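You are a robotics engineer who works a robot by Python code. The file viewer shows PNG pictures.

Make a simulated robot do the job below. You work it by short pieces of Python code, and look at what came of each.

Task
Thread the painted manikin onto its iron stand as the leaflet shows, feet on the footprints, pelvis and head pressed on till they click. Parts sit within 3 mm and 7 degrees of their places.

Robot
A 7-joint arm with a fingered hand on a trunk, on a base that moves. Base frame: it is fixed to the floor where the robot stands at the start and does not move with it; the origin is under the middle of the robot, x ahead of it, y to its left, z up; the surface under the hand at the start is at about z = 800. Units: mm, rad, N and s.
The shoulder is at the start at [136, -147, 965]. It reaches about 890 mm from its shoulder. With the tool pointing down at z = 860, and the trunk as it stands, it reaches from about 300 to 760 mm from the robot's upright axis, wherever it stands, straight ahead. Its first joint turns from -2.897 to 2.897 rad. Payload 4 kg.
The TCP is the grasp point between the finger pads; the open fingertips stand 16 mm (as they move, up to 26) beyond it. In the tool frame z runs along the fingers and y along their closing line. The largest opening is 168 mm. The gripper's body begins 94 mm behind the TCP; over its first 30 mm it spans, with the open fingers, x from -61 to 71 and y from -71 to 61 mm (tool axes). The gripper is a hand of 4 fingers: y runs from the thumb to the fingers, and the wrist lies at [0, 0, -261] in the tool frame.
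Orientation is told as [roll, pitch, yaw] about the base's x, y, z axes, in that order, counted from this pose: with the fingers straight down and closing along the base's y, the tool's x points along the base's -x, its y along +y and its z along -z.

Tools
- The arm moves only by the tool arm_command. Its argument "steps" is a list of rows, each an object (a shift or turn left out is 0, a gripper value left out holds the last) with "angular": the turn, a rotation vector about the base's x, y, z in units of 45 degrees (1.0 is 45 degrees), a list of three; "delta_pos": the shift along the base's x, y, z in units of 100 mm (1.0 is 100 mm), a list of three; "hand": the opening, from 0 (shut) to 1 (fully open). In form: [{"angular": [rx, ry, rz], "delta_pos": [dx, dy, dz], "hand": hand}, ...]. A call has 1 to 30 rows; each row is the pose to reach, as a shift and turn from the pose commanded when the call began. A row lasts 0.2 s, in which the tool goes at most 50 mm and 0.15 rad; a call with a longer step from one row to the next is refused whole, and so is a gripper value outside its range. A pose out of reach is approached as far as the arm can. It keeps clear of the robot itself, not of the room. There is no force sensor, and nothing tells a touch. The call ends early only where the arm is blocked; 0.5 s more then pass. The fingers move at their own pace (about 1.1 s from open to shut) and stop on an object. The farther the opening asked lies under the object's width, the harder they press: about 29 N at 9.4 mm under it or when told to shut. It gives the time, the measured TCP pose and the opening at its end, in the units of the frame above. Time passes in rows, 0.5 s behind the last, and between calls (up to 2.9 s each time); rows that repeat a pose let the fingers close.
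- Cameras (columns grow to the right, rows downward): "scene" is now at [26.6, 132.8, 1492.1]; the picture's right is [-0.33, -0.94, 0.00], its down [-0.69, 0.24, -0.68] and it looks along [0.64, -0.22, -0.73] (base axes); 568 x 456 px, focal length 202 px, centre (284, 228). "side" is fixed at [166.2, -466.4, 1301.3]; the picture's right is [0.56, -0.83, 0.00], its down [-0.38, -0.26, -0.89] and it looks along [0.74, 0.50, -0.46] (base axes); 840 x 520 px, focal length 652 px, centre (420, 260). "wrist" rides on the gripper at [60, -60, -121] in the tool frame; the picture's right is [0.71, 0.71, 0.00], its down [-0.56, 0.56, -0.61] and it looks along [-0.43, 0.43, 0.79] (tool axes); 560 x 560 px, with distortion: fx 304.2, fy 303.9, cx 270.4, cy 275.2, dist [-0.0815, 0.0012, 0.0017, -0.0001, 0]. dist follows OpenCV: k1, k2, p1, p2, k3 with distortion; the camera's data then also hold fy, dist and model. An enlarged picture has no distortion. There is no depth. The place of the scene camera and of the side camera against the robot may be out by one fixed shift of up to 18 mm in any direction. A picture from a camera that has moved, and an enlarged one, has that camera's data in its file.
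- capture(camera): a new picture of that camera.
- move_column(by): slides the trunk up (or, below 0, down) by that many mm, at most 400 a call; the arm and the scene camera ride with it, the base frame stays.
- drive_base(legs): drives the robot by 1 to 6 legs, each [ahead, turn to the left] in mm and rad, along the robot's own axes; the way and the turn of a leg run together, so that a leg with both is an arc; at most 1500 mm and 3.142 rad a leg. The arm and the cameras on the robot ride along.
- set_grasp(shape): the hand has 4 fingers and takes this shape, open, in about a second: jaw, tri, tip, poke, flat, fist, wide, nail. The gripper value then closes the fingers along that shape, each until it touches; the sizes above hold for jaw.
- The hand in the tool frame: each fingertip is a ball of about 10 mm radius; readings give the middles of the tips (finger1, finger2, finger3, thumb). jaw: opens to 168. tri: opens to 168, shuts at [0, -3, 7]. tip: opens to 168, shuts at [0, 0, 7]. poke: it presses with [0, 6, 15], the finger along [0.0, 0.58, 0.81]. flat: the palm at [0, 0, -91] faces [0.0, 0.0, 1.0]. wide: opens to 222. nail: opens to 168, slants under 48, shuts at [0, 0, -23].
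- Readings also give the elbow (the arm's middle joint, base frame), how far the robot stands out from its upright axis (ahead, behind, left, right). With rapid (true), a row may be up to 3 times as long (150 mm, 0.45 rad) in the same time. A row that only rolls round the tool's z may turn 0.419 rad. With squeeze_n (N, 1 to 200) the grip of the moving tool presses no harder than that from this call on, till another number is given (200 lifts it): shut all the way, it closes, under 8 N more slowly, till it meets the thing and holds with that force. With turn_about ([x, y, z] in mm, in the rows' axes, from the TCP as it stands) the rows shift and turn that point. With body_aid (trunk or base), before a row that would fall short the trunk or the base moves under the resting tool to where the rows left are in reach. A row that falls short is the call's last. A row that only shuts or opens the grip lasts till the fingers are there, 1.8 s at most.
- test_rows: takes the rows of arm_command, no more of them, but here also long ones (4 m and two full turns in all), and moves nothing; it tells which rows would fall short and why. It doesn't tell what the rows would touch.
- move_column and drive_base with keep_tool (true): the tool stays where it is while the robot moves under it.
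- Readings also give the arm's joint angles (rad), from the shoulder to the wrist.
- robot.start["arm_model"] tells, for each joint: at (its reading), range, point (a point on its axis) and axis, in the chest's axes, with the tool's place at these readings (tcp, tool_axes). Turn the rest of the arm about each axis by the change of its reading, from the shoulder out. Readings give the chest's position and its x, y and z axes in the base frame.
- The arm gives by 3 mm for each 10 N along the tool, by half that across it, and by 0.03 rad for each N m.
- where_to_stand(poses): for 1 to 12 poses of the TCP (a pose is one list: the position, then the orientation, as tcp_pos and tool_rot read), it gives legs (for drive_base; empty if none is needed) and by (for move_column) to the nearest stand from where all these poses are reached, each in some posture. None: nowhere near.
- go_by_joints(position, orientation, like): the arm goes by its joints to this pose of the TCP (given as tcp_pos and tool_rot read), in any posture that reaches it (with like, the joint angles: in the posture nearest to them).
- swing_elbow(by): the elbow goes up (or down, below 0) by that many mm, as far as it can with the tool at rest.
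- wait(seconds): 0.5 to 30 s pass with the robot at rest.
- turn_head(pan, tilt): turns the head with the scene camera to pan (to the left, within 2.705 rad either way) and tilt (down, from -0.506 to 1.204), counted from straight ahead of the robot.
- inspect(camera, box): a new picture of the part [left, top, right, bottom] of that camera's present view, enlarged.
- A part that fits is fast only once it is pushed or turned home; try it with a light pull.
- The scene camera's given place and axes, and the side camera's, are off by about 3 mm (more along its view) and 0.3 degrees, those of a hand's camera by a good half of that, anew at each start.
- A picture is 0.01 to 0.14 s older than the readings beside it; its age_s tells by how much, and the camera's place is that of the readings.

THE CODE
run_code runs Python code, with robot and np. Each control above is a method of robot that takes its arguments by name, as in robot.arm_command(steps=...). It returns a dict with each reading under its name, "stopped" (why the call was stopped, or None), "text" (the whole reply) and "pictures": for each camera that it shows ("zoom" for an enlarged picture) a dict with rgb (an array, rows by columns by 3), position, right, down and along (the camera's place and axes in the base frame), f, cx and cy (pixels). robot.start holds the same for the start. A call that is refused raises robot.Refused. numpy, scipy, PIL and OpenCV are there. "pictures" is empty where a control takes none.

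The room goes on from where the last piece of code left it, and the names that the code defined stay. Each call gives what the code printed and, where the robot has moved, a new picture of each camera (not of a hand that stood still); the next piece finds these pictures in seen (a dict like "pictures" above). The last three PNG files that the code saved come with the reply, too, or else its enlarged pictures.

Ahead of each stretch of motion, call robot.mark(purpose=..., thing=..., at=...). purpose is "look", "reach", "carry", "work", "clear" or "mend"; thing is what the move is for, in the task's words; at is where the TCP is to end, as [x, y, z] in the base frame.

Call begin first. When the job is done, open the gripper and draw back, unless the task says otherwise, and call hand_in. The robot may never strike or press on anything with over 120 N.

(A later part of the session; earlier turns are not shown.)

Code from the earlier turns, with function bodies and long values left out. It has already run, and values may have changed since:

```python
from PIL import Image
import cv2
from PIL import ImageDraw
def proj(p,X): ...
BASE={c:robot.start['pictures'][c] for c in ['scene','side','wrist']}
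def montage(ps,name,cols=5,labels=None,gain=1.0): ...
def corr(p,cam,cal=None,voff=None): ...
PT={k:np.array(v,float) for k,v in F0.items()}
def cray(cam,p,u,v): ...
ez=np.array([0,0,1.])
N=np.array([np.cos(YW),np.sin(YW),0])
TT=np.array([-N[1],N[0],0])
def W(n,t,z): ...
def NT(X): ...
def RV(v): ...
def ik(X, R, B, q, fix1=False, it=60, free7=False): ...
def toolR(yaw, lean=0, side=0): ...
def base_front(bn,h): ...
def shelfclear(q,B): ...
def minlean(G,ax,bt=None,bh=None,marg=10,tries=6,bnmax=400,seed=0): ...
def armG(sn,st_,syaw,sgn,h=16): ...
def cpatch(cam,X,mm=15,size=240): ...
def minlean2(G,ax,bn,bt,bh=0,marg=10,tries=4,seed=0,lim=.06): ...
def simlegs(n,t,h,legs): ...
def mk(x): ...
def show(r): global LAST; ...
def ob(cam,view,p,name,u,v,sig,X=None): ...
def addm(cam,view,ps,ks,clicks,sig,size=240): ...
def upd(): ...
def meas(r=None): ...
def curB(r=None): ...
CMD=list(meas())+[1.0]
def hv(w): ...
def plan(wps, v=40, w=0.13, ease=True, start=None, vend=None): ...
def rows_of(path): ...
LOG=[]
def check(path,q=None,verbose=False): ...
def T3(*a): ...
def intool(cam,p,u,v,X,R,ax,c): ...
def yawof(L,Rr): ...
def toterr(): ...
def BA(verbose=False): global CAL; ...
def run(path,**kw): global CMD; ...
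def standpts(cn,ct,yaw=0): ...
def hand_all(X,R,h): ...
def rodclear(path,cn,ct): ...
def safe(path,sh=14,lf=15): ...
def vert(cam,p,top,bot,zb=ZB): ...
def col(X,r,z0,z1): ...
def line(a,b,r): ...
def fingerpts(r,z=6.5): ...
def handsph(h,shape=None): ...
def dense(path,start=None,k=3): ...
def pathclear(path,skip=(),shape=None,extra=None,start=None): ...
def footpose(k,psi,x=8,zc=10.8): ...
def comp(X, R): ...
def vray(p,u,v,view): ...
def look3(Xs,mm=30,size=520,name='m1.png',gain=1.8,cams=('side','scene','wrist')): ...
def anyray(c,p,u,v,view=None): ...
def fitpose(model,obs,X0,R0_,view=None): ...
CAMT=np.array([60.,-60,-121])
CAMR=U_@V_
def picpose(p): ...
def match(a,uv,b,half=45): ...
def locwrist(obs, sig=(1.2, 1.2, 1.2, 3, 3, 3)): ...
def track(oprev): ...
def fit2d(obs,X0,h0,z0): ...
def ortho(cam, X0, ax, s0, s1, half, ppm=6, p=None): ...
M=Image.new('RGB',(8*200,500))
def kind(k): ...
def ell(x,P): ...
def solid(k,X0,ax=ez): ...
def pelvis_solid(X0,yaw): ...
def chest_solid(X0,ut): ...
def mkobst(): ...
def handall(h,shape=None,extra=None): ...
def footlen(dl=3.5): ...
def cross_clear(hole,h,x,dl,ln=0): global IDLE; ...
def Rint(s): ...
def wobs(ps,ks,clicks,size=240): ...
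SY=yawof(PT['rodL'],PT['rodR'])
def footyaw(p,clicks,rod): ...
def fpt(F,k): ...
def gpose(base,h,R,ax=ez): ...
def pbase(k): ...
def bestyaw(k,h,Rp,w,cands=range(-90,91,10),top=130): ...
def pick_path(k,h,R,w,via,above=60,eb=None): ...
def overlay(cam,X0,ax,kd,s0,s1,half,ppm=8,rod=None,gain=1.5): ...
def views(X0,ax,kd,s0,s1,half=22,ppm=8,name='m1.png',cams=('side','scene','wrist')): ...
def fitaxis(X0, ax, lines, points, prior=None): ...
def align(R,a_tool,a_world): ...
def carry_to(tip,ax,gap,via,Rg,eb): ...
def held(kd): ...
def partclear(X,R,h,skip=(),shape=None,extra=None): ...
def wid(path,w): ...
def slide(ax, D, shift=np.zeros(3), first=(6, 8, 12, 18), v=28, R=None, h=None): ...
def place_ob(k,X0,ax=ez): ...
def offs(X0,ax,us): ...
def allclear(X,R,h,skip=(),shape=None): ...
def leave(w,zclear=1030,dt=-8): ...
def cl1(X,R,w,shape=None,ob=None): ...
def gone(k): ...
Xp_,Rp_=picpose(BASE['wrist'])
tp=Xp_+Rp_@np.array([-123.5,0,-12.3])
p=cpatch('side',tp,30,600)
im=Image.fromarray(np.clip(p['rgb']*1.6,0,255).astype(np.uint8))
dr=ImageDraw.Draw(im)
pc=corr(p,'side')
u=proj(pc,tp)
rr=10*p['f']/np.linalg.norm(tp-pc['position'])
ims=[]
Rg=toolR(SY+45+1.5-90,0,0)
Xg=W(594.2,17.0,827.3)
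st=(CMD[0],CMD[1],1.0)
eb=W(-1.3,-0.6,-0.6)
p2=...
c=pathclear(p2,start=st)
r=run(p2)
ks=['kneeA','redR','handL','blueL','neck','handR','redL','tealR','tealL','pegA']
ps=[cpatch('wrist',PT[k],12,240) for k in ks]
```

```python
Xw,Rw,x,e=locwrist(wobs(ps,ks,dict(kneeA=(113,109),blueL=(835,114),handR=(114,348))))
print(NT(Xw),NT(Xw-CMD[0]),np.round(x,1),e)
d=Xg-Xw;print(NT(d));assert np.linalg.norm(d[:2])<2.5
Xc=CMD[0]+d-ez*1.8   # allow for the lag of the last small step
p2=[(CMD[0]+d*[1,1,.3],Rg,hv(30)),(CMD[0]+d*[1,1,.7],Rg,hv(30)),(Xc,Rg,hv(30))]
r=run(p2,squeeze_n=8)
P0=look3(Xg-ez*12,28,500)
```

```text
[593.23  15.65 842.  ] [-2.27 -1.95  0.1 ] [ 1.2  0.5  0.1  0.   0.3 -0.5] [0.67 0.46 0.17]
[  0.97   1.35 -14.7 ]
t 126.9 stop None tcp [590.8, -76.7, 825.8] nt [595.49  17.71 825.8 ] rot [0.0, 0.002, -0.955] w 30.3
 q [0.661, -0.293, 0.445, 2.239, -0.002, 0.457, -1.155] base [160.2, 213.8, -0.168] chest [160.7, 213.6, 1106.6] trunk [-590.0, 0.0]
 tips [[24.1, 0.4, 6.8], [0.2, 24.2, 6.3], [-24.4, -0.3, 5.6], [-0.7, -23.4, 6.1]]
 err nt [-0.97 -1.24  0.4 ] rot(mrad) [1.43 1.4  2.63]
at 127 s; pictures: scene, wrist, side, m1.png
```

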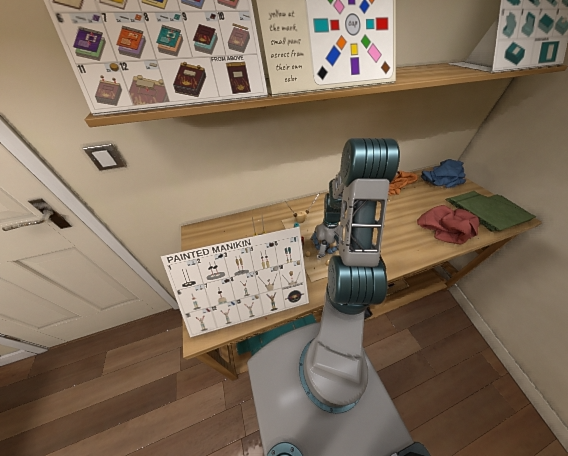

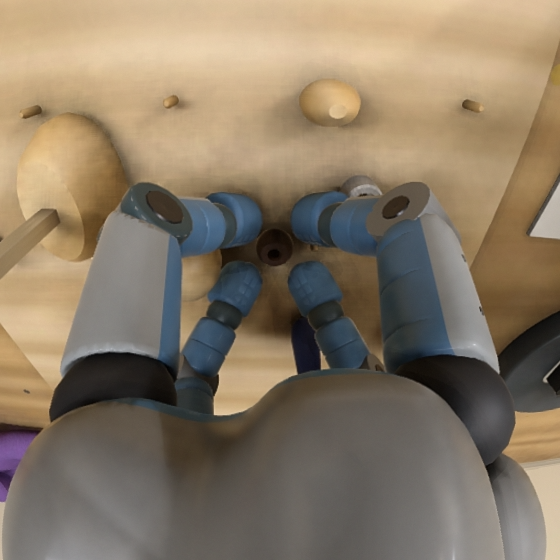

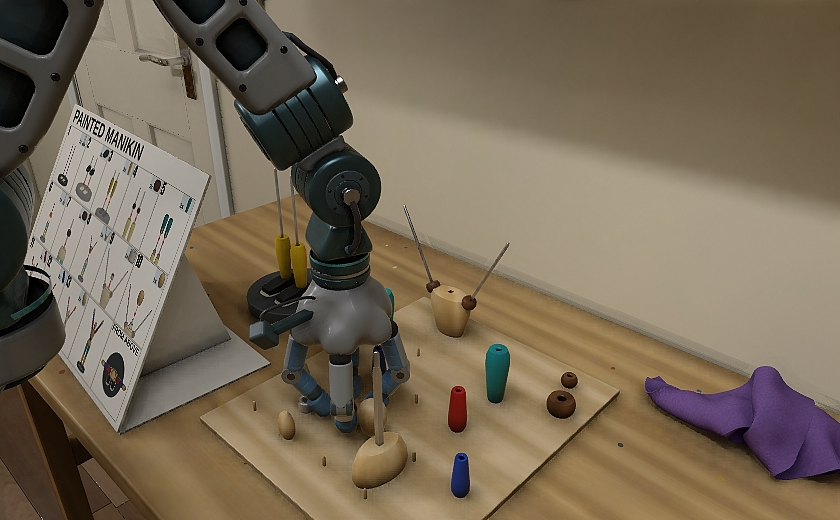

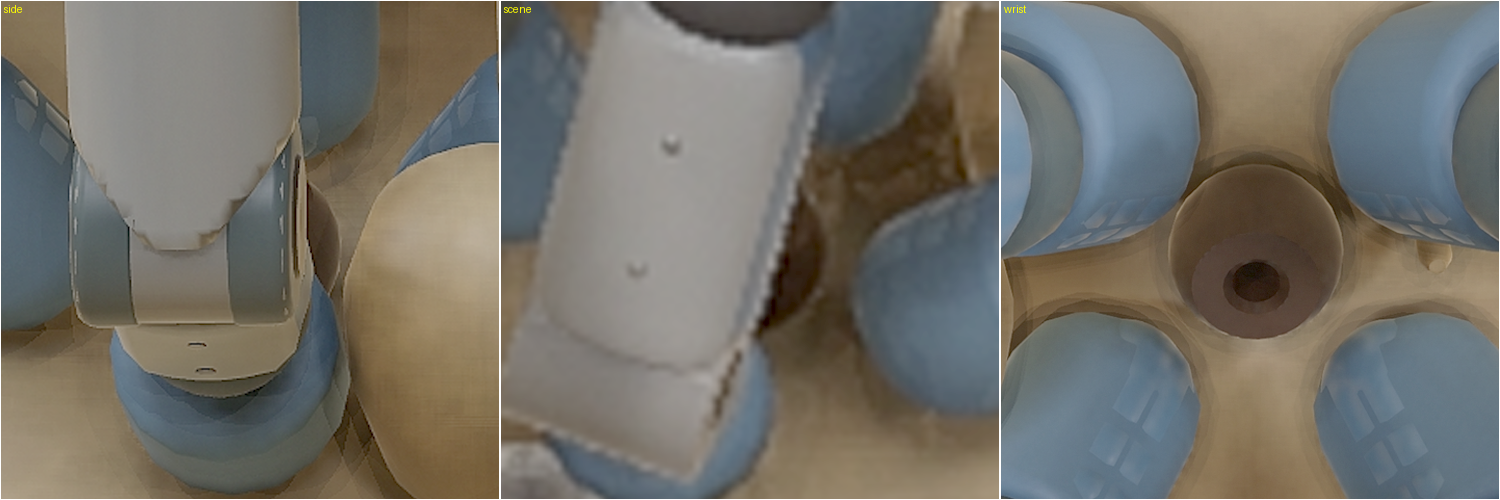

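```python
X0=CMD[0].copy()
r=run([(X0,Rg,0),(X0-ez*1.3,Rg,0),(X0-ez*2.5,Rg,0)],squeeze_n=2)
def inhand(Ptool=(0,0,8),mm=14,size=560):
    # enlarged hand-camera picture of a point fixed in the tool frame, with fixed pixel box
    pc=np.array(Ptool,float)-CAMT;v=CAMR@pc if False else None
    box=[250,228,302,280]
    return robot.inspect(camera='wrist',box=box)['pictures']['zoom']['rgb']
def showims(ims,name='m1.png',gain=3,size=520,grid=40):
    M=Image.fromarray(np.hstack([cv2.resize(np.clip(a.astype(float)*gain,0,255).astype(np.uint8),(size,size),interpolation=cv2.INTER_CUBIC) for a in ims]));dr=ImageDraw.Draw(M)
    for y in range(0,size,grid):
        for x in range(0,M.width,10): dr.point((x,y),fill=(0,255,0))
    M.save(name)
IH=[inhand()];showims(IH)
```

```text
t 128.0 stop None tcp [590.9, -76.4, 825.9] nt [595.55  18.02 825.9 ] rot [0.0, 0.0, -0.956] w 15.8
 q [0.66, -0.293, 0.447, 2.239, 0.0, 0.457, -1.154] base [160.2, 213.8, -0.168] chest [159.1, 212.7, 1106.6] trunk [-590.0, 0.0]
 tips [[17.8, -0.2, 6.8], [-0.3, 18.1, 6.4], [-16.5, 0.3, 5.6], [0.4, -15.7, 6.6]]
 err nt [-0.92 -0.93  3.  ] rot(mrad) [0.   0.   1.63]
at 128 s; pictures: scene, wrist, side, m1.png
```

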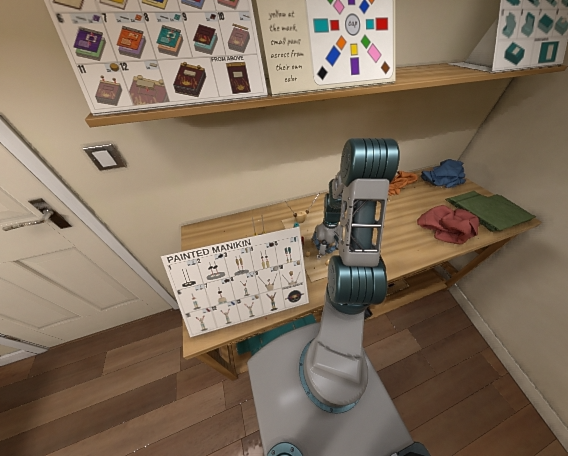

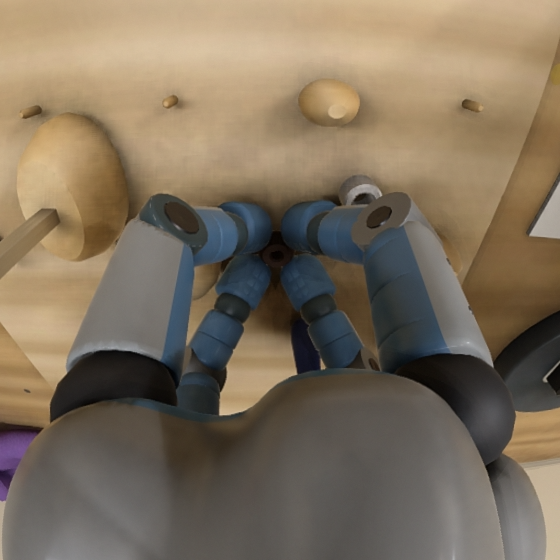

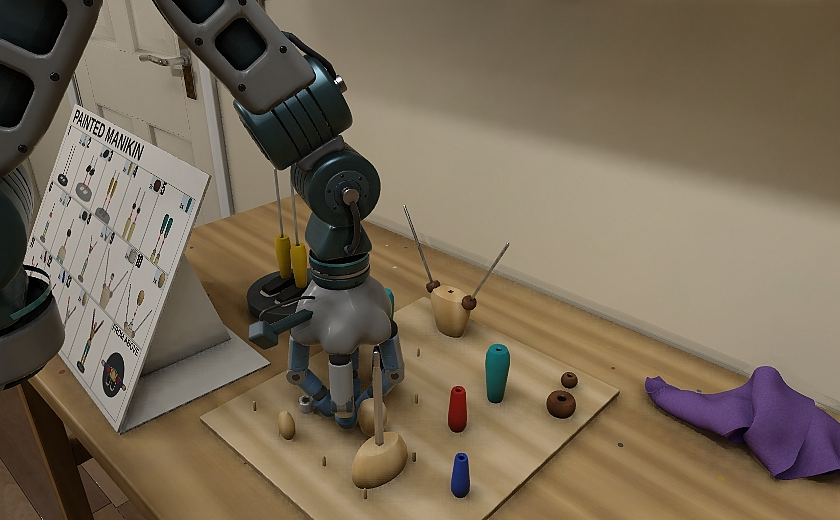

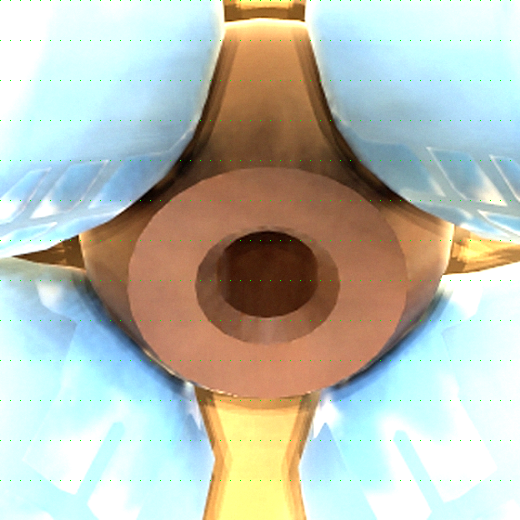

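```python
X0=CMD[0].copy()
robot.mark(purpose='carry',thing='small brown knee bead',at=[float(x) for x in PT['rodR']+ez*27])
r=run([(X0,Rg,0),(X0+ez*3,Rg,0),(X0+ez*7,Rg,0),(X0+ez*12,Rg,0)])
IH.append(inhand());showims(IH)
```

```text
t 129.2 stop None tcp [588.7, -76.6, 833.5] nt [593.41  17.47 833.5 ] rot [0.0, 0.002, -0.955] w 14.6
 q [0.663, -0.293, 0.412, 2.246, -0.002, 0.485, -1.157] base [160.2, 213.8, -0.168] chest [159.6, 212.4, 1106.5] trunk [-590.0, 0.0]
 tips [[17.9, -0.1, 6.8], [-0.3, 18.1, 6.4], [-16.8, 0.1, 6.8], [0.1, -16.6, 7.2]]
 err nt [-3.06 -1.47 -1.4 ] rot(mrad) [1.43 1.4  2.63]
at 129 s; pictures: scene, wrist, side, m1.png
```

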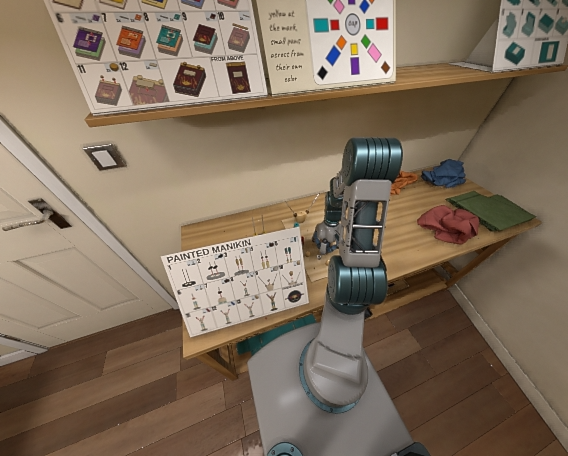

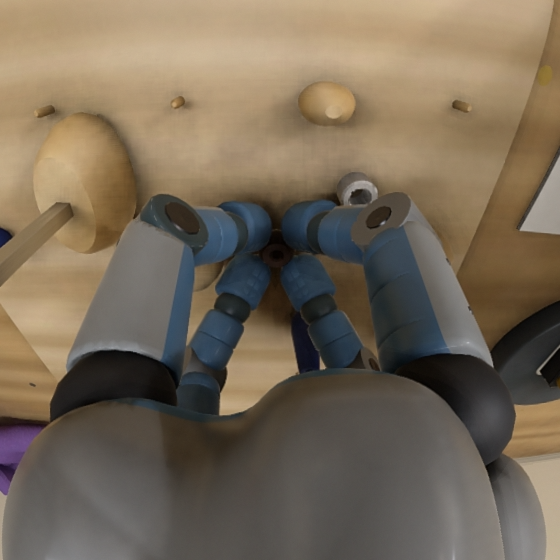

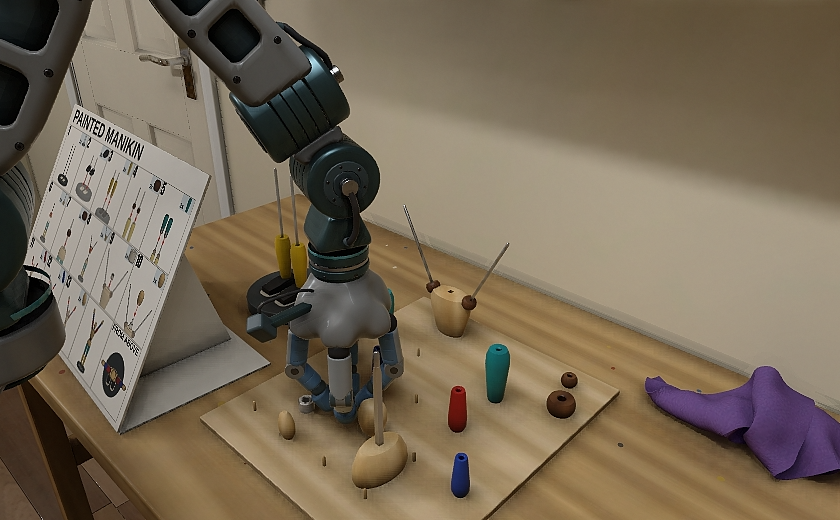

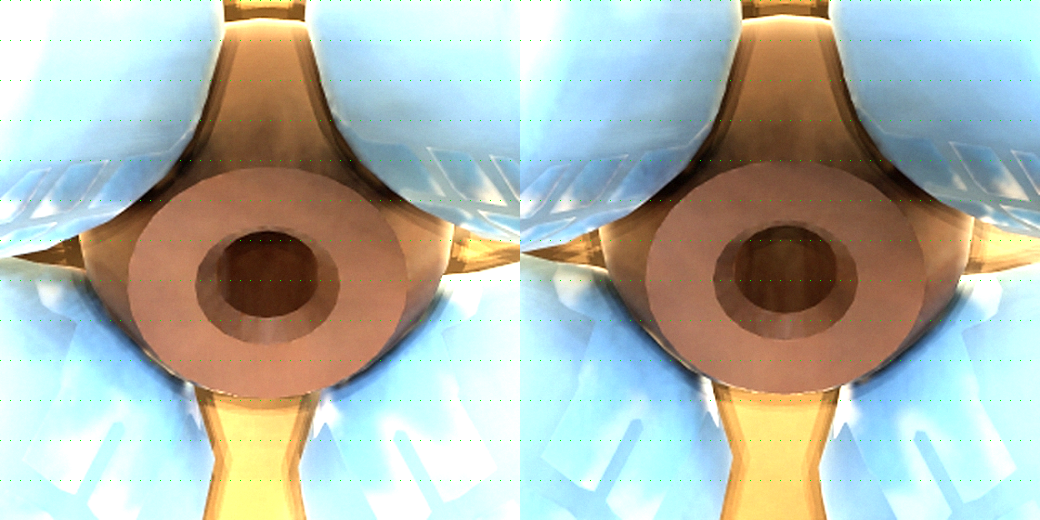

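```python
r=robot.wait(seconds=2);show(r)
IH.append(inhand());showims(IH,size=500)
def shift_(a,b):
    g=lambda x:cv2.resize(cv2.cvtColor(x,cv2.COLOR_RGB2GRAY),(520,520)).astype(np.float32)
    A=g(a);B=g(b);T=A[205:360,180:355];m=cv2.matchTemplate(B,T,cv2.TM_CCOEFF_NORMED);_,v,_,l=cv2.minMaxLoc(m);return l[0]-180,l[1]-205,round(v,2)
print(shift_(IH[0],IH[1]),shift_(IH[1],IH[2]))
```

```text
t 131.2 stop None tcp [589.0, -76.6, 833.3] nt [593.7   17.52 833.3 ] rot [0.0, 0.002, -0.955] w 14.6
 q [0.663, -0.293, 0.414, 2.246, -0.002, 0.485, -1.157] base [160.2, 213.8, -0.168] chest [158.9, 212.8, 1106.2] trunk [-590.0, 0.0]
 tips [[17.9, -0.1, 6.8], [-0.3, 18.1, 6.4], [-16.8, 0.1, 6.8], [0.1, -16.6, 7.2]]
(-2, -5, 0.98) (0, 0, 1.0)
at 131 s; pictures: scene, wrist, side, m1.png
```

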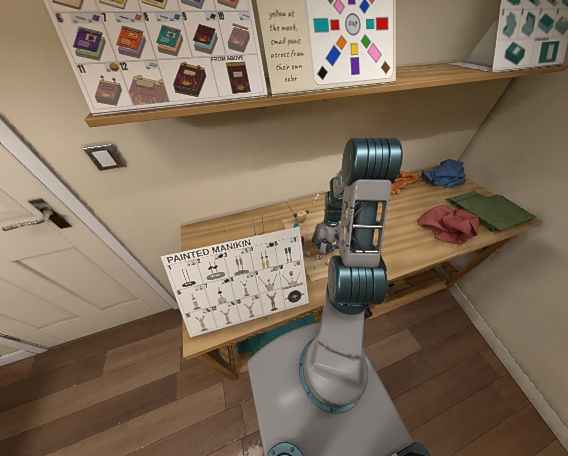

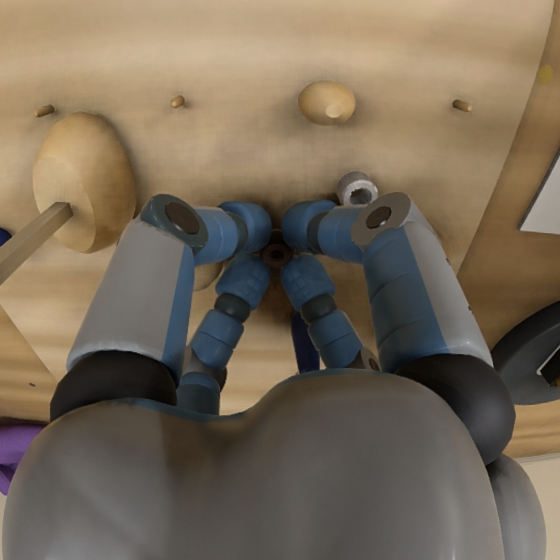

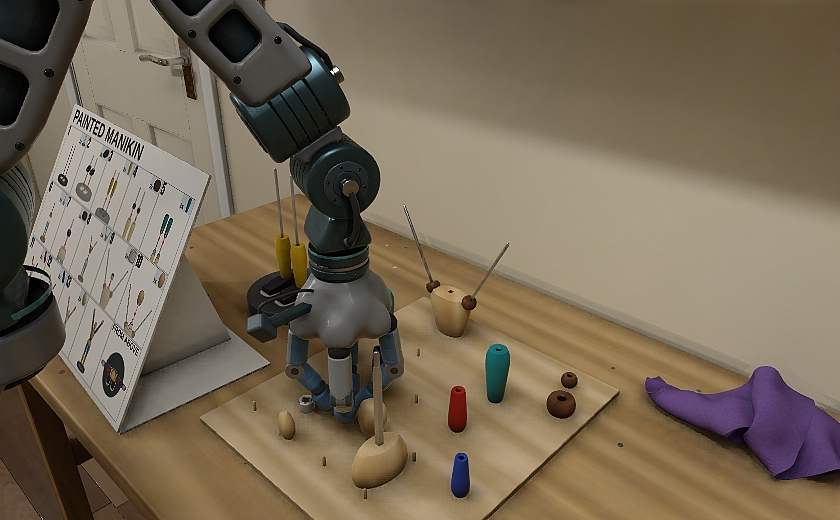

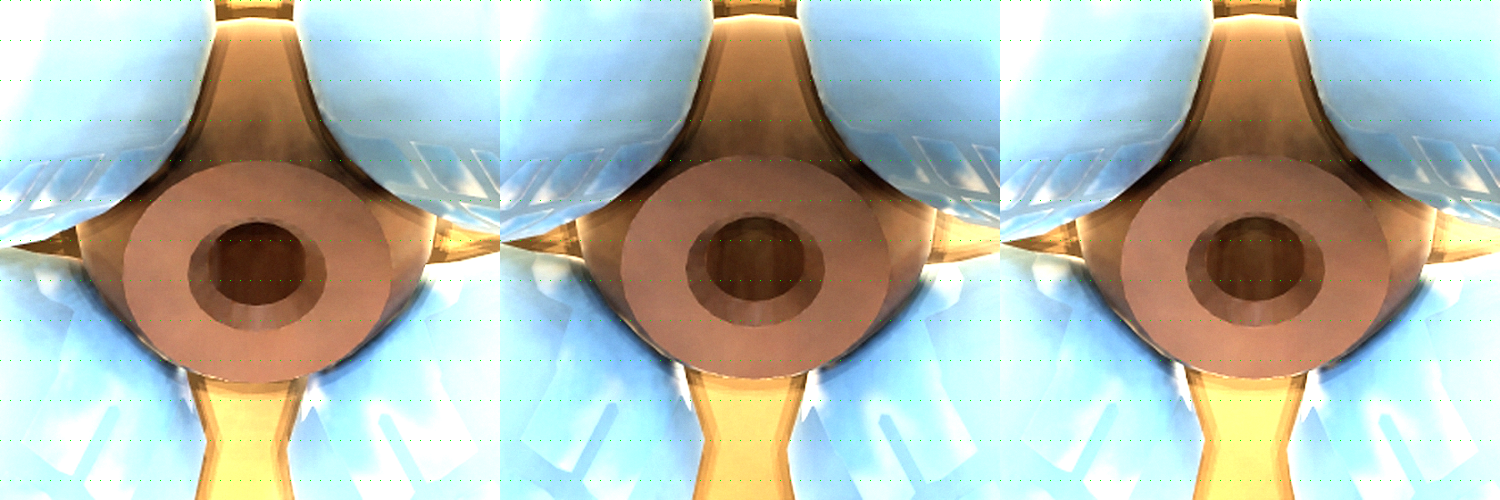

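```python
gone('kneeA')
X0=CMD[0].copy()
r=run([(X0+ez*z,Rg,0) for z in (7,20,38,50)])
IH.append(inhand());print(shift_(IH[2],IH[3]));showims(IH[2:],size=400)
```

```text
t 132.5 stop None tcp [591.4, -76.2, 884.8] nt [596.01  18.29 884.8 ] rot [0.0, 0.002, -0.955] w 14.6
 q [0.66, -0.291, 0.258, 2.231, -0.002, 0.654, -1.155] base [160.2, 213.8, -0.168] chest [159.0, 212.8, 1106.2] trunk [-590.0, 0.0]
 tips [[17.9, -0.1, 6.8], [-0.3, 18.1, 6.4], [-16.8, 0.1, 6.8], [0.1, -16.6, 7.2]]
 err nt [-0.46 -0.65 -0.1 ] rot(mrad) [1.43 1.4  2.63]
(0, 0, 0.98)
at 133 s; pictures: scene, wrist, side, m1.png
```

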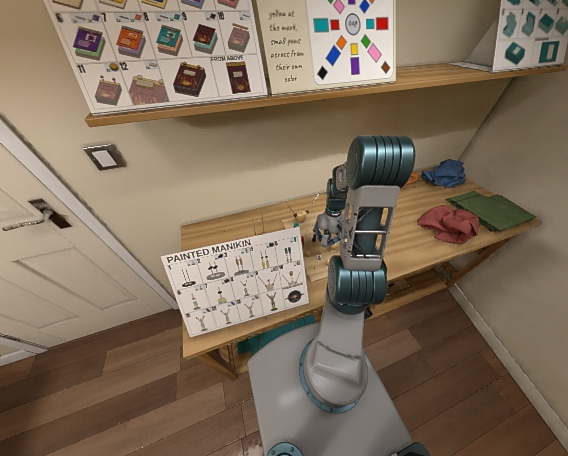

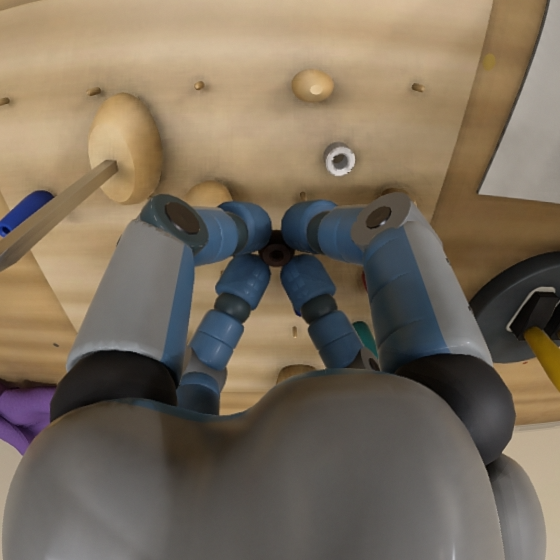

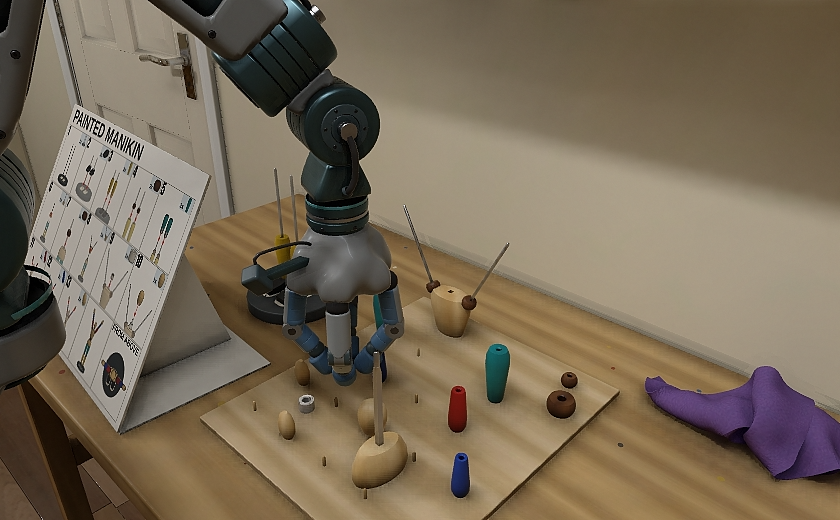

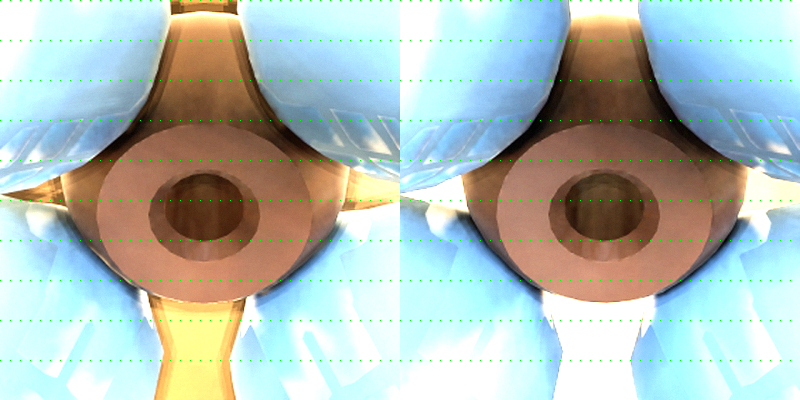

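```python
def intool(p,u,v,ztool):
    X,R=picpose(p);o,d=cray('wrist',p,u,v);o=R.T@(o-X);d=R.T@d;return o+d*(ztool-o[2])/d[2]
pz=robot.inspect(camera='wrist',box=[250,228,302,280])['pictures']['zoom'];sc=pz['rgb'].shape[0]/520
top=intool(pz,265*sc,281*sc,5.6);print(top,pz['rgb'].shape)
HB=top+[0,0,14];HA=np.array([0,0,-1.])
Rt=toolR(SY+45-90,0,0);Xt=PT['rodR']+ez*7-Rt@HB;Xc=Xt-W(-0.5,-1.2,-1)
n0,t0,z0=NT(Xc);X0=CMD[0].copy()
wps=[(X0+ez*35+W(8,8,0),Rg,0),(W(660,85,995),Rt,0),(W(n0-10,t0-80,z0+10),Rt,0),(W(n0-2,t0-22,z0+7),Rt,0),(Xc,Rt,0)]
p2=plan(wps,v=30)
print([np.round(NT(p[0])).tolist() for p in p2])
safe(p2);c=pathclear(wid(p2[:-1],14),extra=held('knee'),start=(X0,Rg,hv(14)));assert c>2
r=run(p2)
IH.append(inhand());print(shift_(IH[3],IH[4]))
o=views(PT['rodR'],ez,'knee',-30,45,half=30,ppm=8,name='m2.png')
```

```text
[-0.39  1.14  5.6 ] (560, 560, 3)
[[599.0, 21.0, 899.0], [607.0, 29.0, 926.0], [620.0, 42.0, 949.0], [636.0, 57.0, 969.0], [652.0, 75.0, 987.0], [667.0, 95.0, 1002.0], [680.0, 117.0, 1017.0], [692.0, 140.0, 1030.0], [702.0, 167.0, 1037.0], [708.0, 196.0, 1038.0], [711.0, 225.0, 1036.0], [714.0, 248.0, 1032.0], [715.0, 258.0, 1028.0]]
rows 13 shelf 42 leaflet 69 ikerr 0.1 q [ 0.18 -0.35  0.22  1.71 -0.    1.22 -0.6 ]
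parts clear 8.1 rodR [714, 248, 1032]
t 135.5 stop None tcp [744.3, 141.8, 1029.8] nt [ 712.51  257.73 1029.8 ] rot [0.001, -0.001, -0.984] w 14.6
 q [0.176, -0.337, 0.199, 1.726, -0.005, 1.215, -0.593] base [160.2, 213.8, -0.168] chest [159.0, 213.1, 1106.2] trunk [-590.0, 0.0]
 tips [[17.9, -0.1, 6.8], [-0.3, 18.1, 6.4], [-16.8, 0.1, 6.8], [0.1, -16.6, 7.2]]
 err nt [-2.12  0.13  1.54] rot(mrad) [-0.06 -1.41 -0.19]
(-1, -1, 0.92)
at 136 s; pictures: scene, wrist, side, m2.png
```

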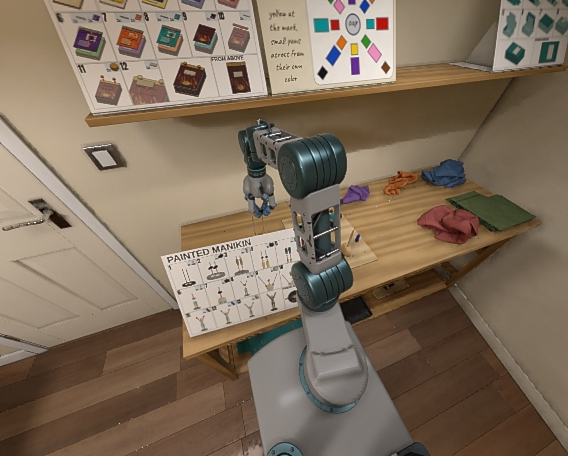

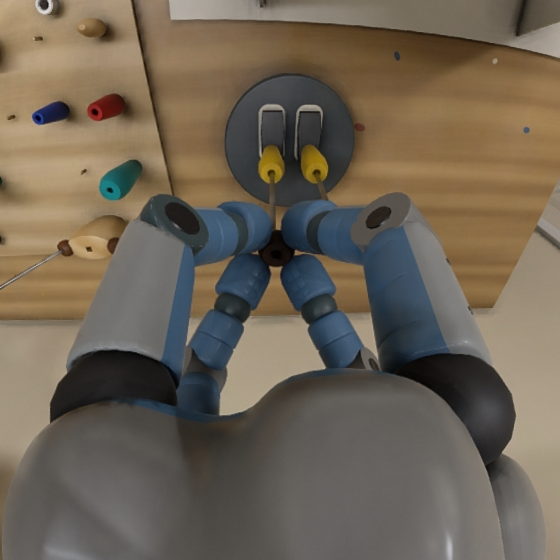

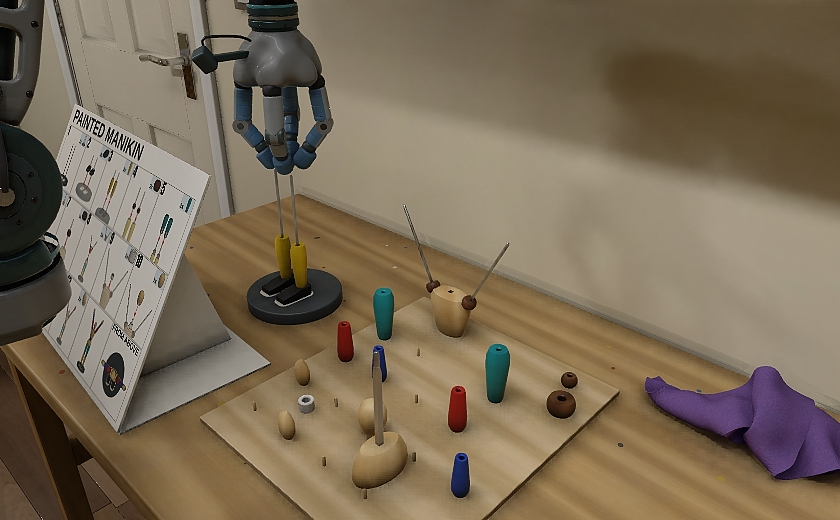

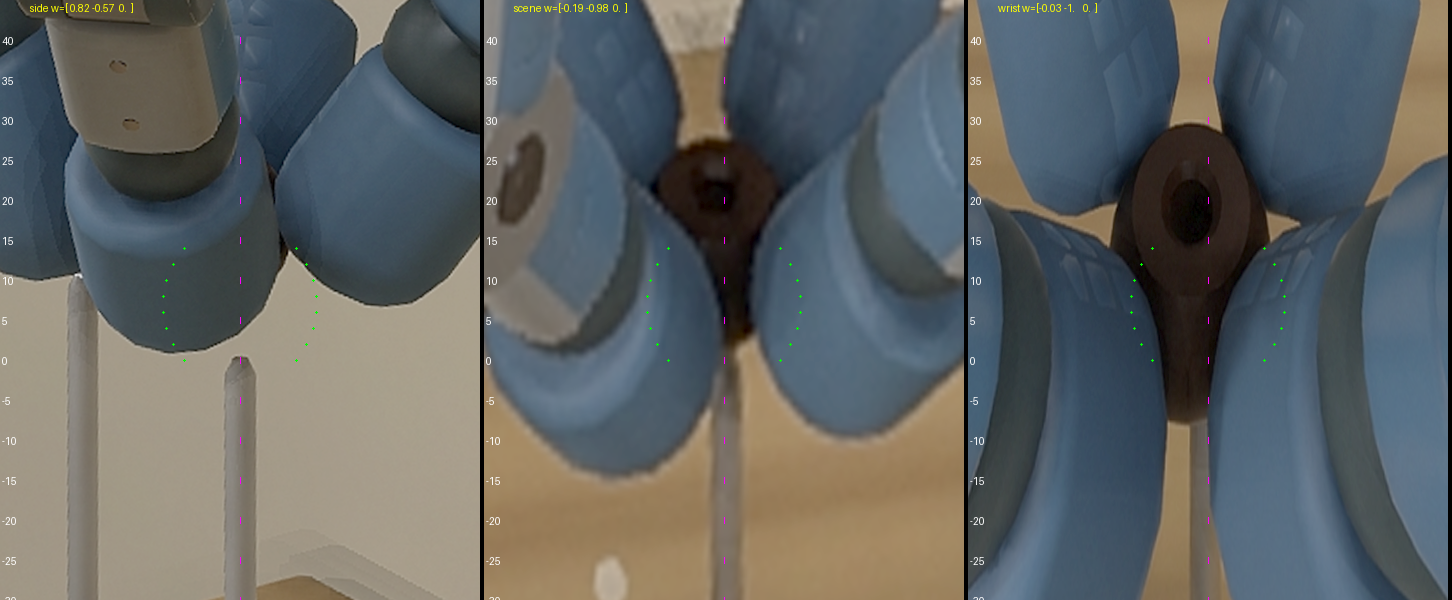

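```python
ks=['shinR','shinL','spotRed','leafFoot','tealL','redL','blueL','handL','neck','chest']
ps=[cpatch('wrist',PT[k],12,240) for k in ks];montage(ps,'m1.png',5,ks,gain=1.5)
o=views(PT['rodR'],ez,'knee',-5,35,half=20,ppm=18,name='m2.png',cams=('side',))
```

```text
at 136 s; pictures: m1.png, m2.png
```

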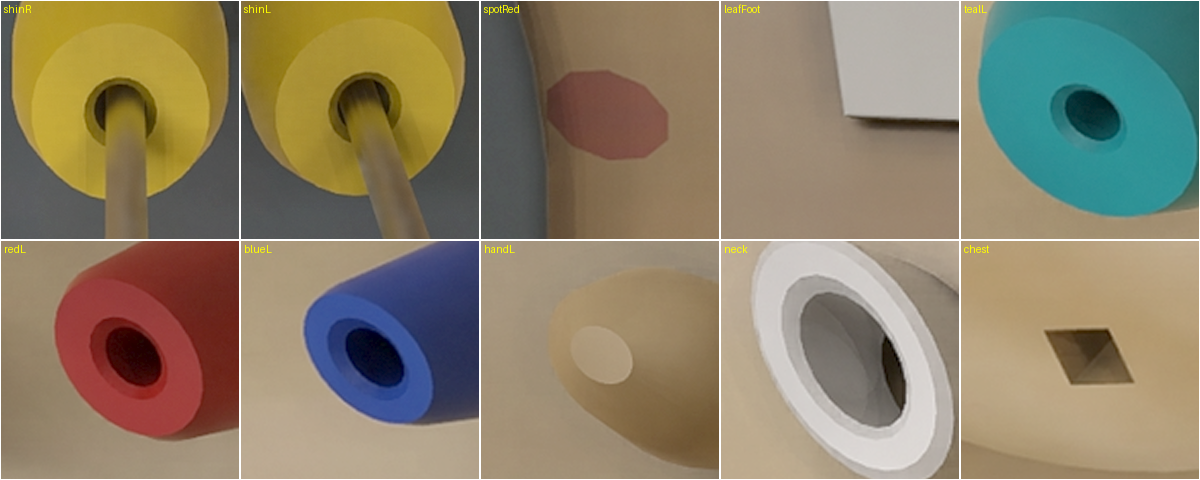

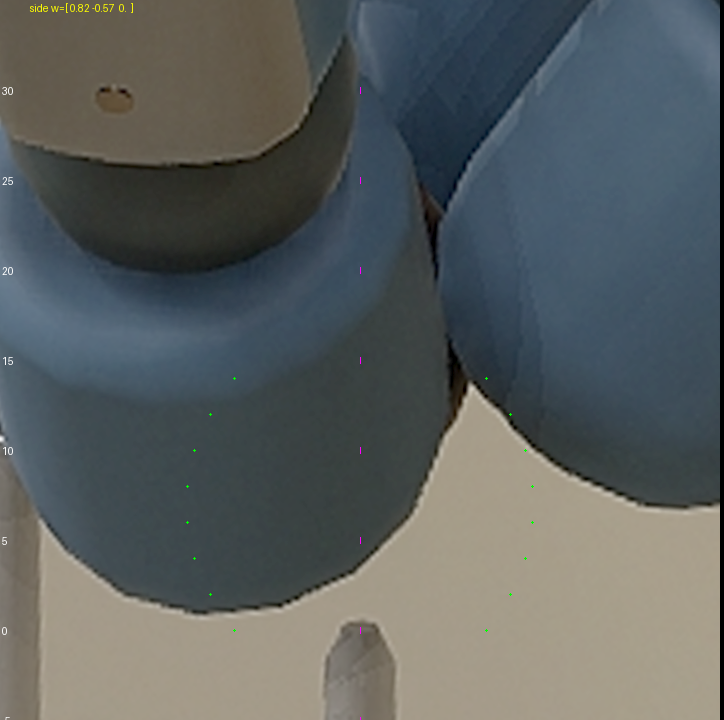

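```python
Xw,Rw,x,e=locwrist(wobs(ps,ks,dict(shinR=(124,112),shinL=(364,107),spotRed=(607,115),leafFoot=(845,115),tealL=(1088,118),redL=(129,358),blueL=(369,358),handL=(601,354),chest=(1089,356))))
print(NT(Xw),NT(Xw-CMD[0]),np.round(x,1),e)
print('bead bottom - tip',NT(Xw+Rw@HB-PT['rodR']))
d=offs(PT['rodR'],ez,dict(side=-3.1,scene=-1.2,wrist=-1.6))
```

```text
[ 712.24  258.25 1030.48] [-2.38  0.65  2.23] [ 0.6 -0.5  0.4 -0.7  0.8 -2.1] [0.28 1.43 1.03 0.33 0.74 0.74 0.23 1.   0.07]
bead bottom - tip [-1.88  1.87 10.23]
offset nt [-2.58  1.72  0.  ] res [ 0.    0.01 -0.02  0.  ]
at 136 s; pictures: none, as the robot has not moved
```

```python
d=W(-2.3,1.75,0);X0=CMD[0].copy()
r=run([(X0-d-ez*3.5,Rt,0),(X0-d-ez*7,Rt,0)])
o=views(PT['rodR'],ez,'knee',-15,30,half=18,ppm=13,name='m2.png')
```

```text
t 136.3 stop None tcp [746.2, 140.3, 1021.8] nt [ 714.62  256.55 1021.8 ] rot [0.002, 0.0, -0.984] w 14.6
 q [0.182, -0.333, 0.218, 1.73, -0.009, 1.192, -0.597] base [160.2, 213.8, -0.168] chest [158.9, 212.9, 1106.2] trunk [-590.0, 0.0]
 tips [[17.1, -0.6, 6.7], [-0.3, 18.1, 6.4], [-16.8, 0.1, 6.8], [0.2, -16.5, 7.6]]
 err nt [-2.31  0.7   0.54] rot(mrad) [ 1.36 -1.47 -0.19]
at 136 s; pictures: scene, wrist, side, m2.png
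```

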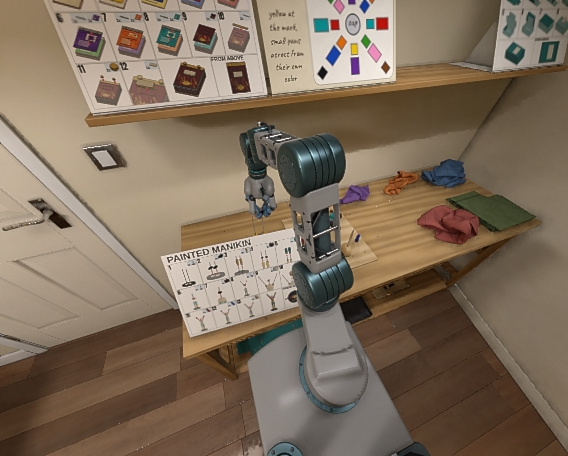

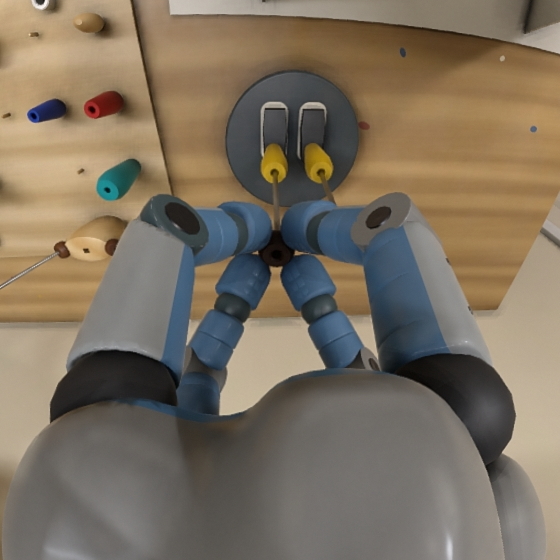

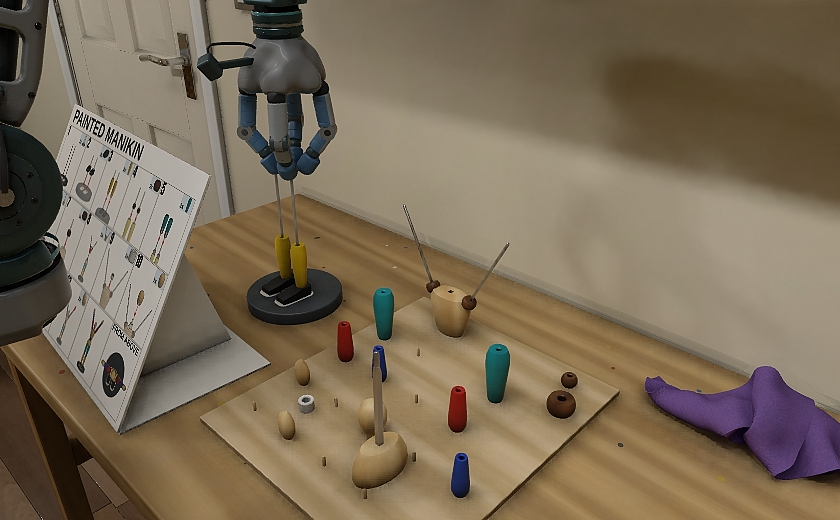

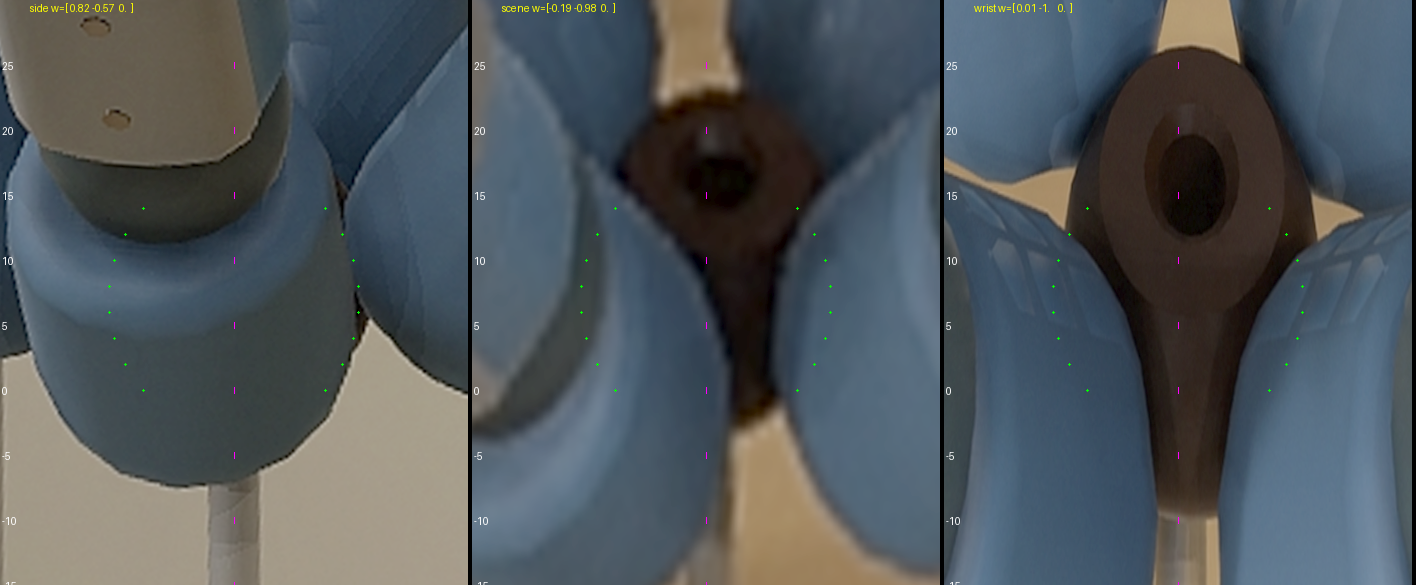

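```python
d=offs(PT['rodR'],ez,dict(side=1.2,scene=0.8,wrist=0.8))
path=slide(ez,CMD[0][2]-925,-0.6*d,first=(3,5,7,12))
safe(path);c=pathclear(wid(path,15),skip=('rodR','yelAp'),start=(CMD[0],CMD[1],hv(15)));assert c>3
robot.mark(purpose='carry',thing='knee bead onto the right leg rod',at=[float(x) for x in path[-1][0]])
r=run(path[:3])
a=inhand();showims([IH[-1],a],size=400)
```

```text
offset nt [ 0.81 -0.93  0.  ] res [-0.01 -0.04  0.07  0.  ]
rows 7 shelf 54 leaflet 39 ikerr 0.1 q [ 0.19 -0.35  0.37  1.88 -0.    0.89 -0.6 ]
parts clear 12.3 rodL [716, 256, 925]
t 137.4 stop None tcp [746.7, 139.0, 1006.2] nt [ 715.32  255.35 1006.2 ] rot [0.002, 0.0, -0.984] w 14.1
 q [0.183, -0.337, 0.236, 1.763, -0.007, 1.141, -0.597] base [160.2, 213.8, -0.168] chest [158.9, 213.0, 1106.2] trunk [-590.0, 0.0]
 tips [[17.1, -0.6, 6.7], [-0.3, 18.1, 6.4], [-16.8, 0.1, 6.8], [0.2, -16.5, 7.6]]
 err nt [-1.12 -1.06 -0.06] rot(mrad) [ 1.36 -1.47 -0.19]
at 137 s; pictures: scene, wrist, side, m1.png
```

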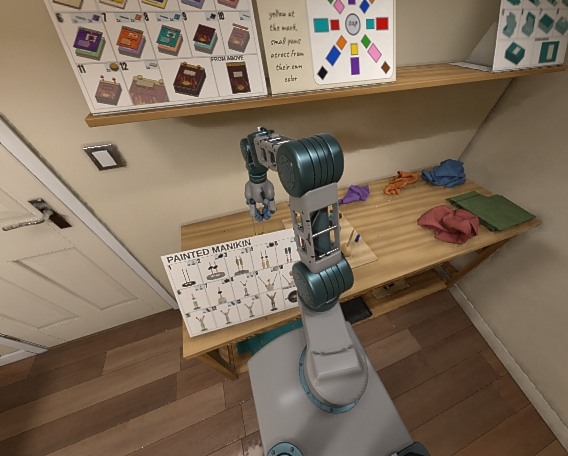

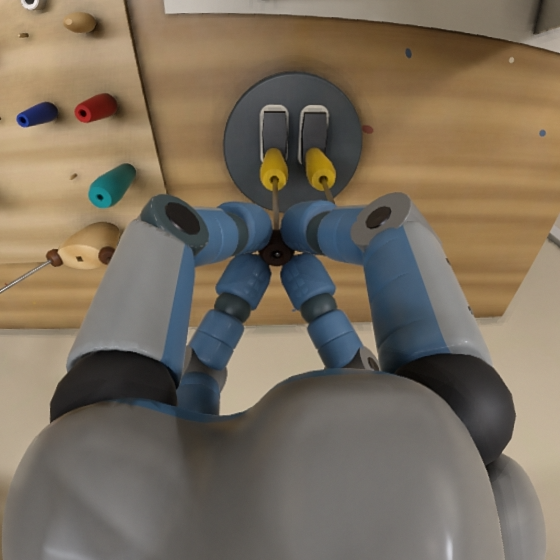

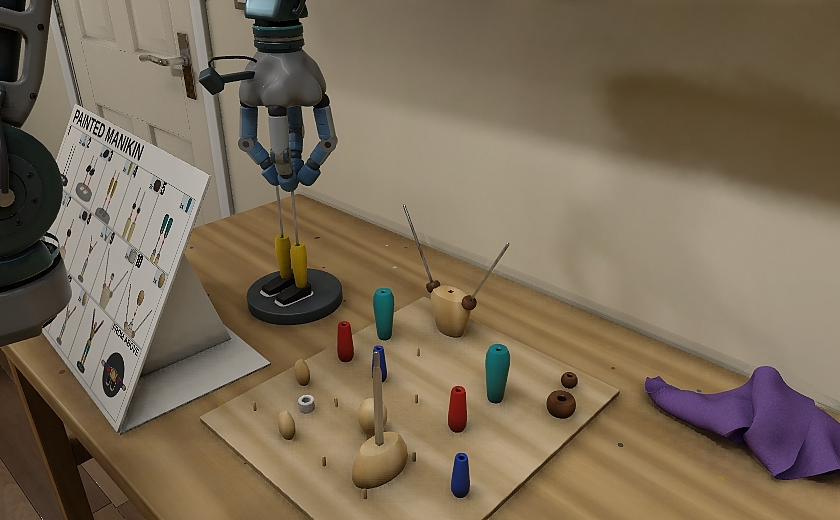

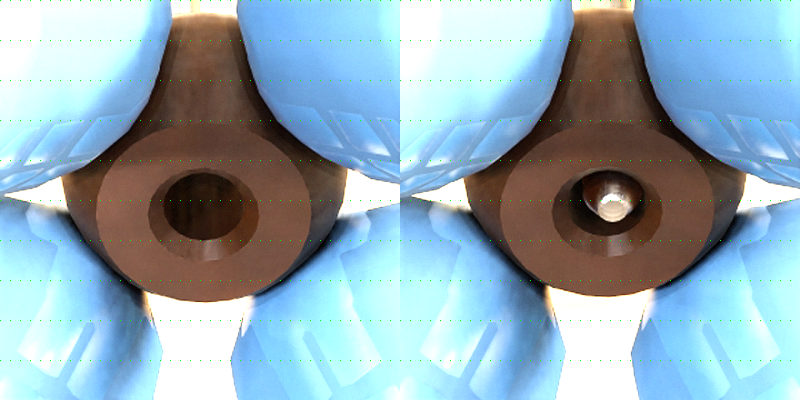

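```python
r=run(path[3:])
def leanR(yaw,deg,az):
    # wrist leaned by deg toward azimuth az (from n toward t)
    dv=N*np.cos(np.radians(az))+TT*np.sin(np.radians(az));return RV(np.cross(ez,dv)*np.radians(deg))@toolR(yaw)
for ln in (1.8,2.2,2.6,3):
    R=leanR(SY+45-67,ln,158);X=pbase('kneeB')+ez*7-R[:,2]*12.3
    q,e=ik(X,R,curB(),np.array([.4,.1,.8,1.4,0,.9,-1.5]));print(ln,round(e,1),q,allclear(X,R,hv(30),('kneeB',)))
look3(PT['kneeB']-ez*7,60,600,cams=('side',))
```

```text
t 138.8 stop None tcp [748.5, 140.1, 927.4] nt [716.92 256.72 927.4 ] rot [0.002, 0.0, -0.984] w 1.6
 q [0.188, -0.346, 0.368, 1.878, -0.005, 0.894, -0.597] base [160.2, 213.8, -0.168] chest [158.5, 212.9, 1106.3] trunk [-590.0, 0.0]
 tips [[11.5, 0.3, 7.9], [0.0, 11.4, 7.1], [-12.6, 0.5, 7.8], [0.1, -12.1, 7.5]]
 err nt [0.48 0.31 2.4 ] rot(mrad) [ 1.36 -1.47 -0.19]
1.8 0.8 [ 0.52  0.    1.47  0.26 -0.03  1.38 -1.66] {'tealR': (8.5, 5), 'waist': (8.7, 54)}
2.2 0.2 [ 0.51  0.02  1.4   0.38 -0.02  1.31 -1.67] {'tealR': (8.1, 5), 'waist': (8.6, 54)}
2.6 0.2 [ 0.51  0.02  1.36  0.47 -0.02  1.27 -1.67] {'tealR': (7.7, 5), 'waist': (8.5, 54)}
3 0.1 [ 0.5   0.03  1.33  0.52 -0.03  1.23 -1.67] {'tealR': (7.4, 5), 'waist': (8.4, 54)}
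at 139 s; pictures: scene, wrist, side, m1.png
```

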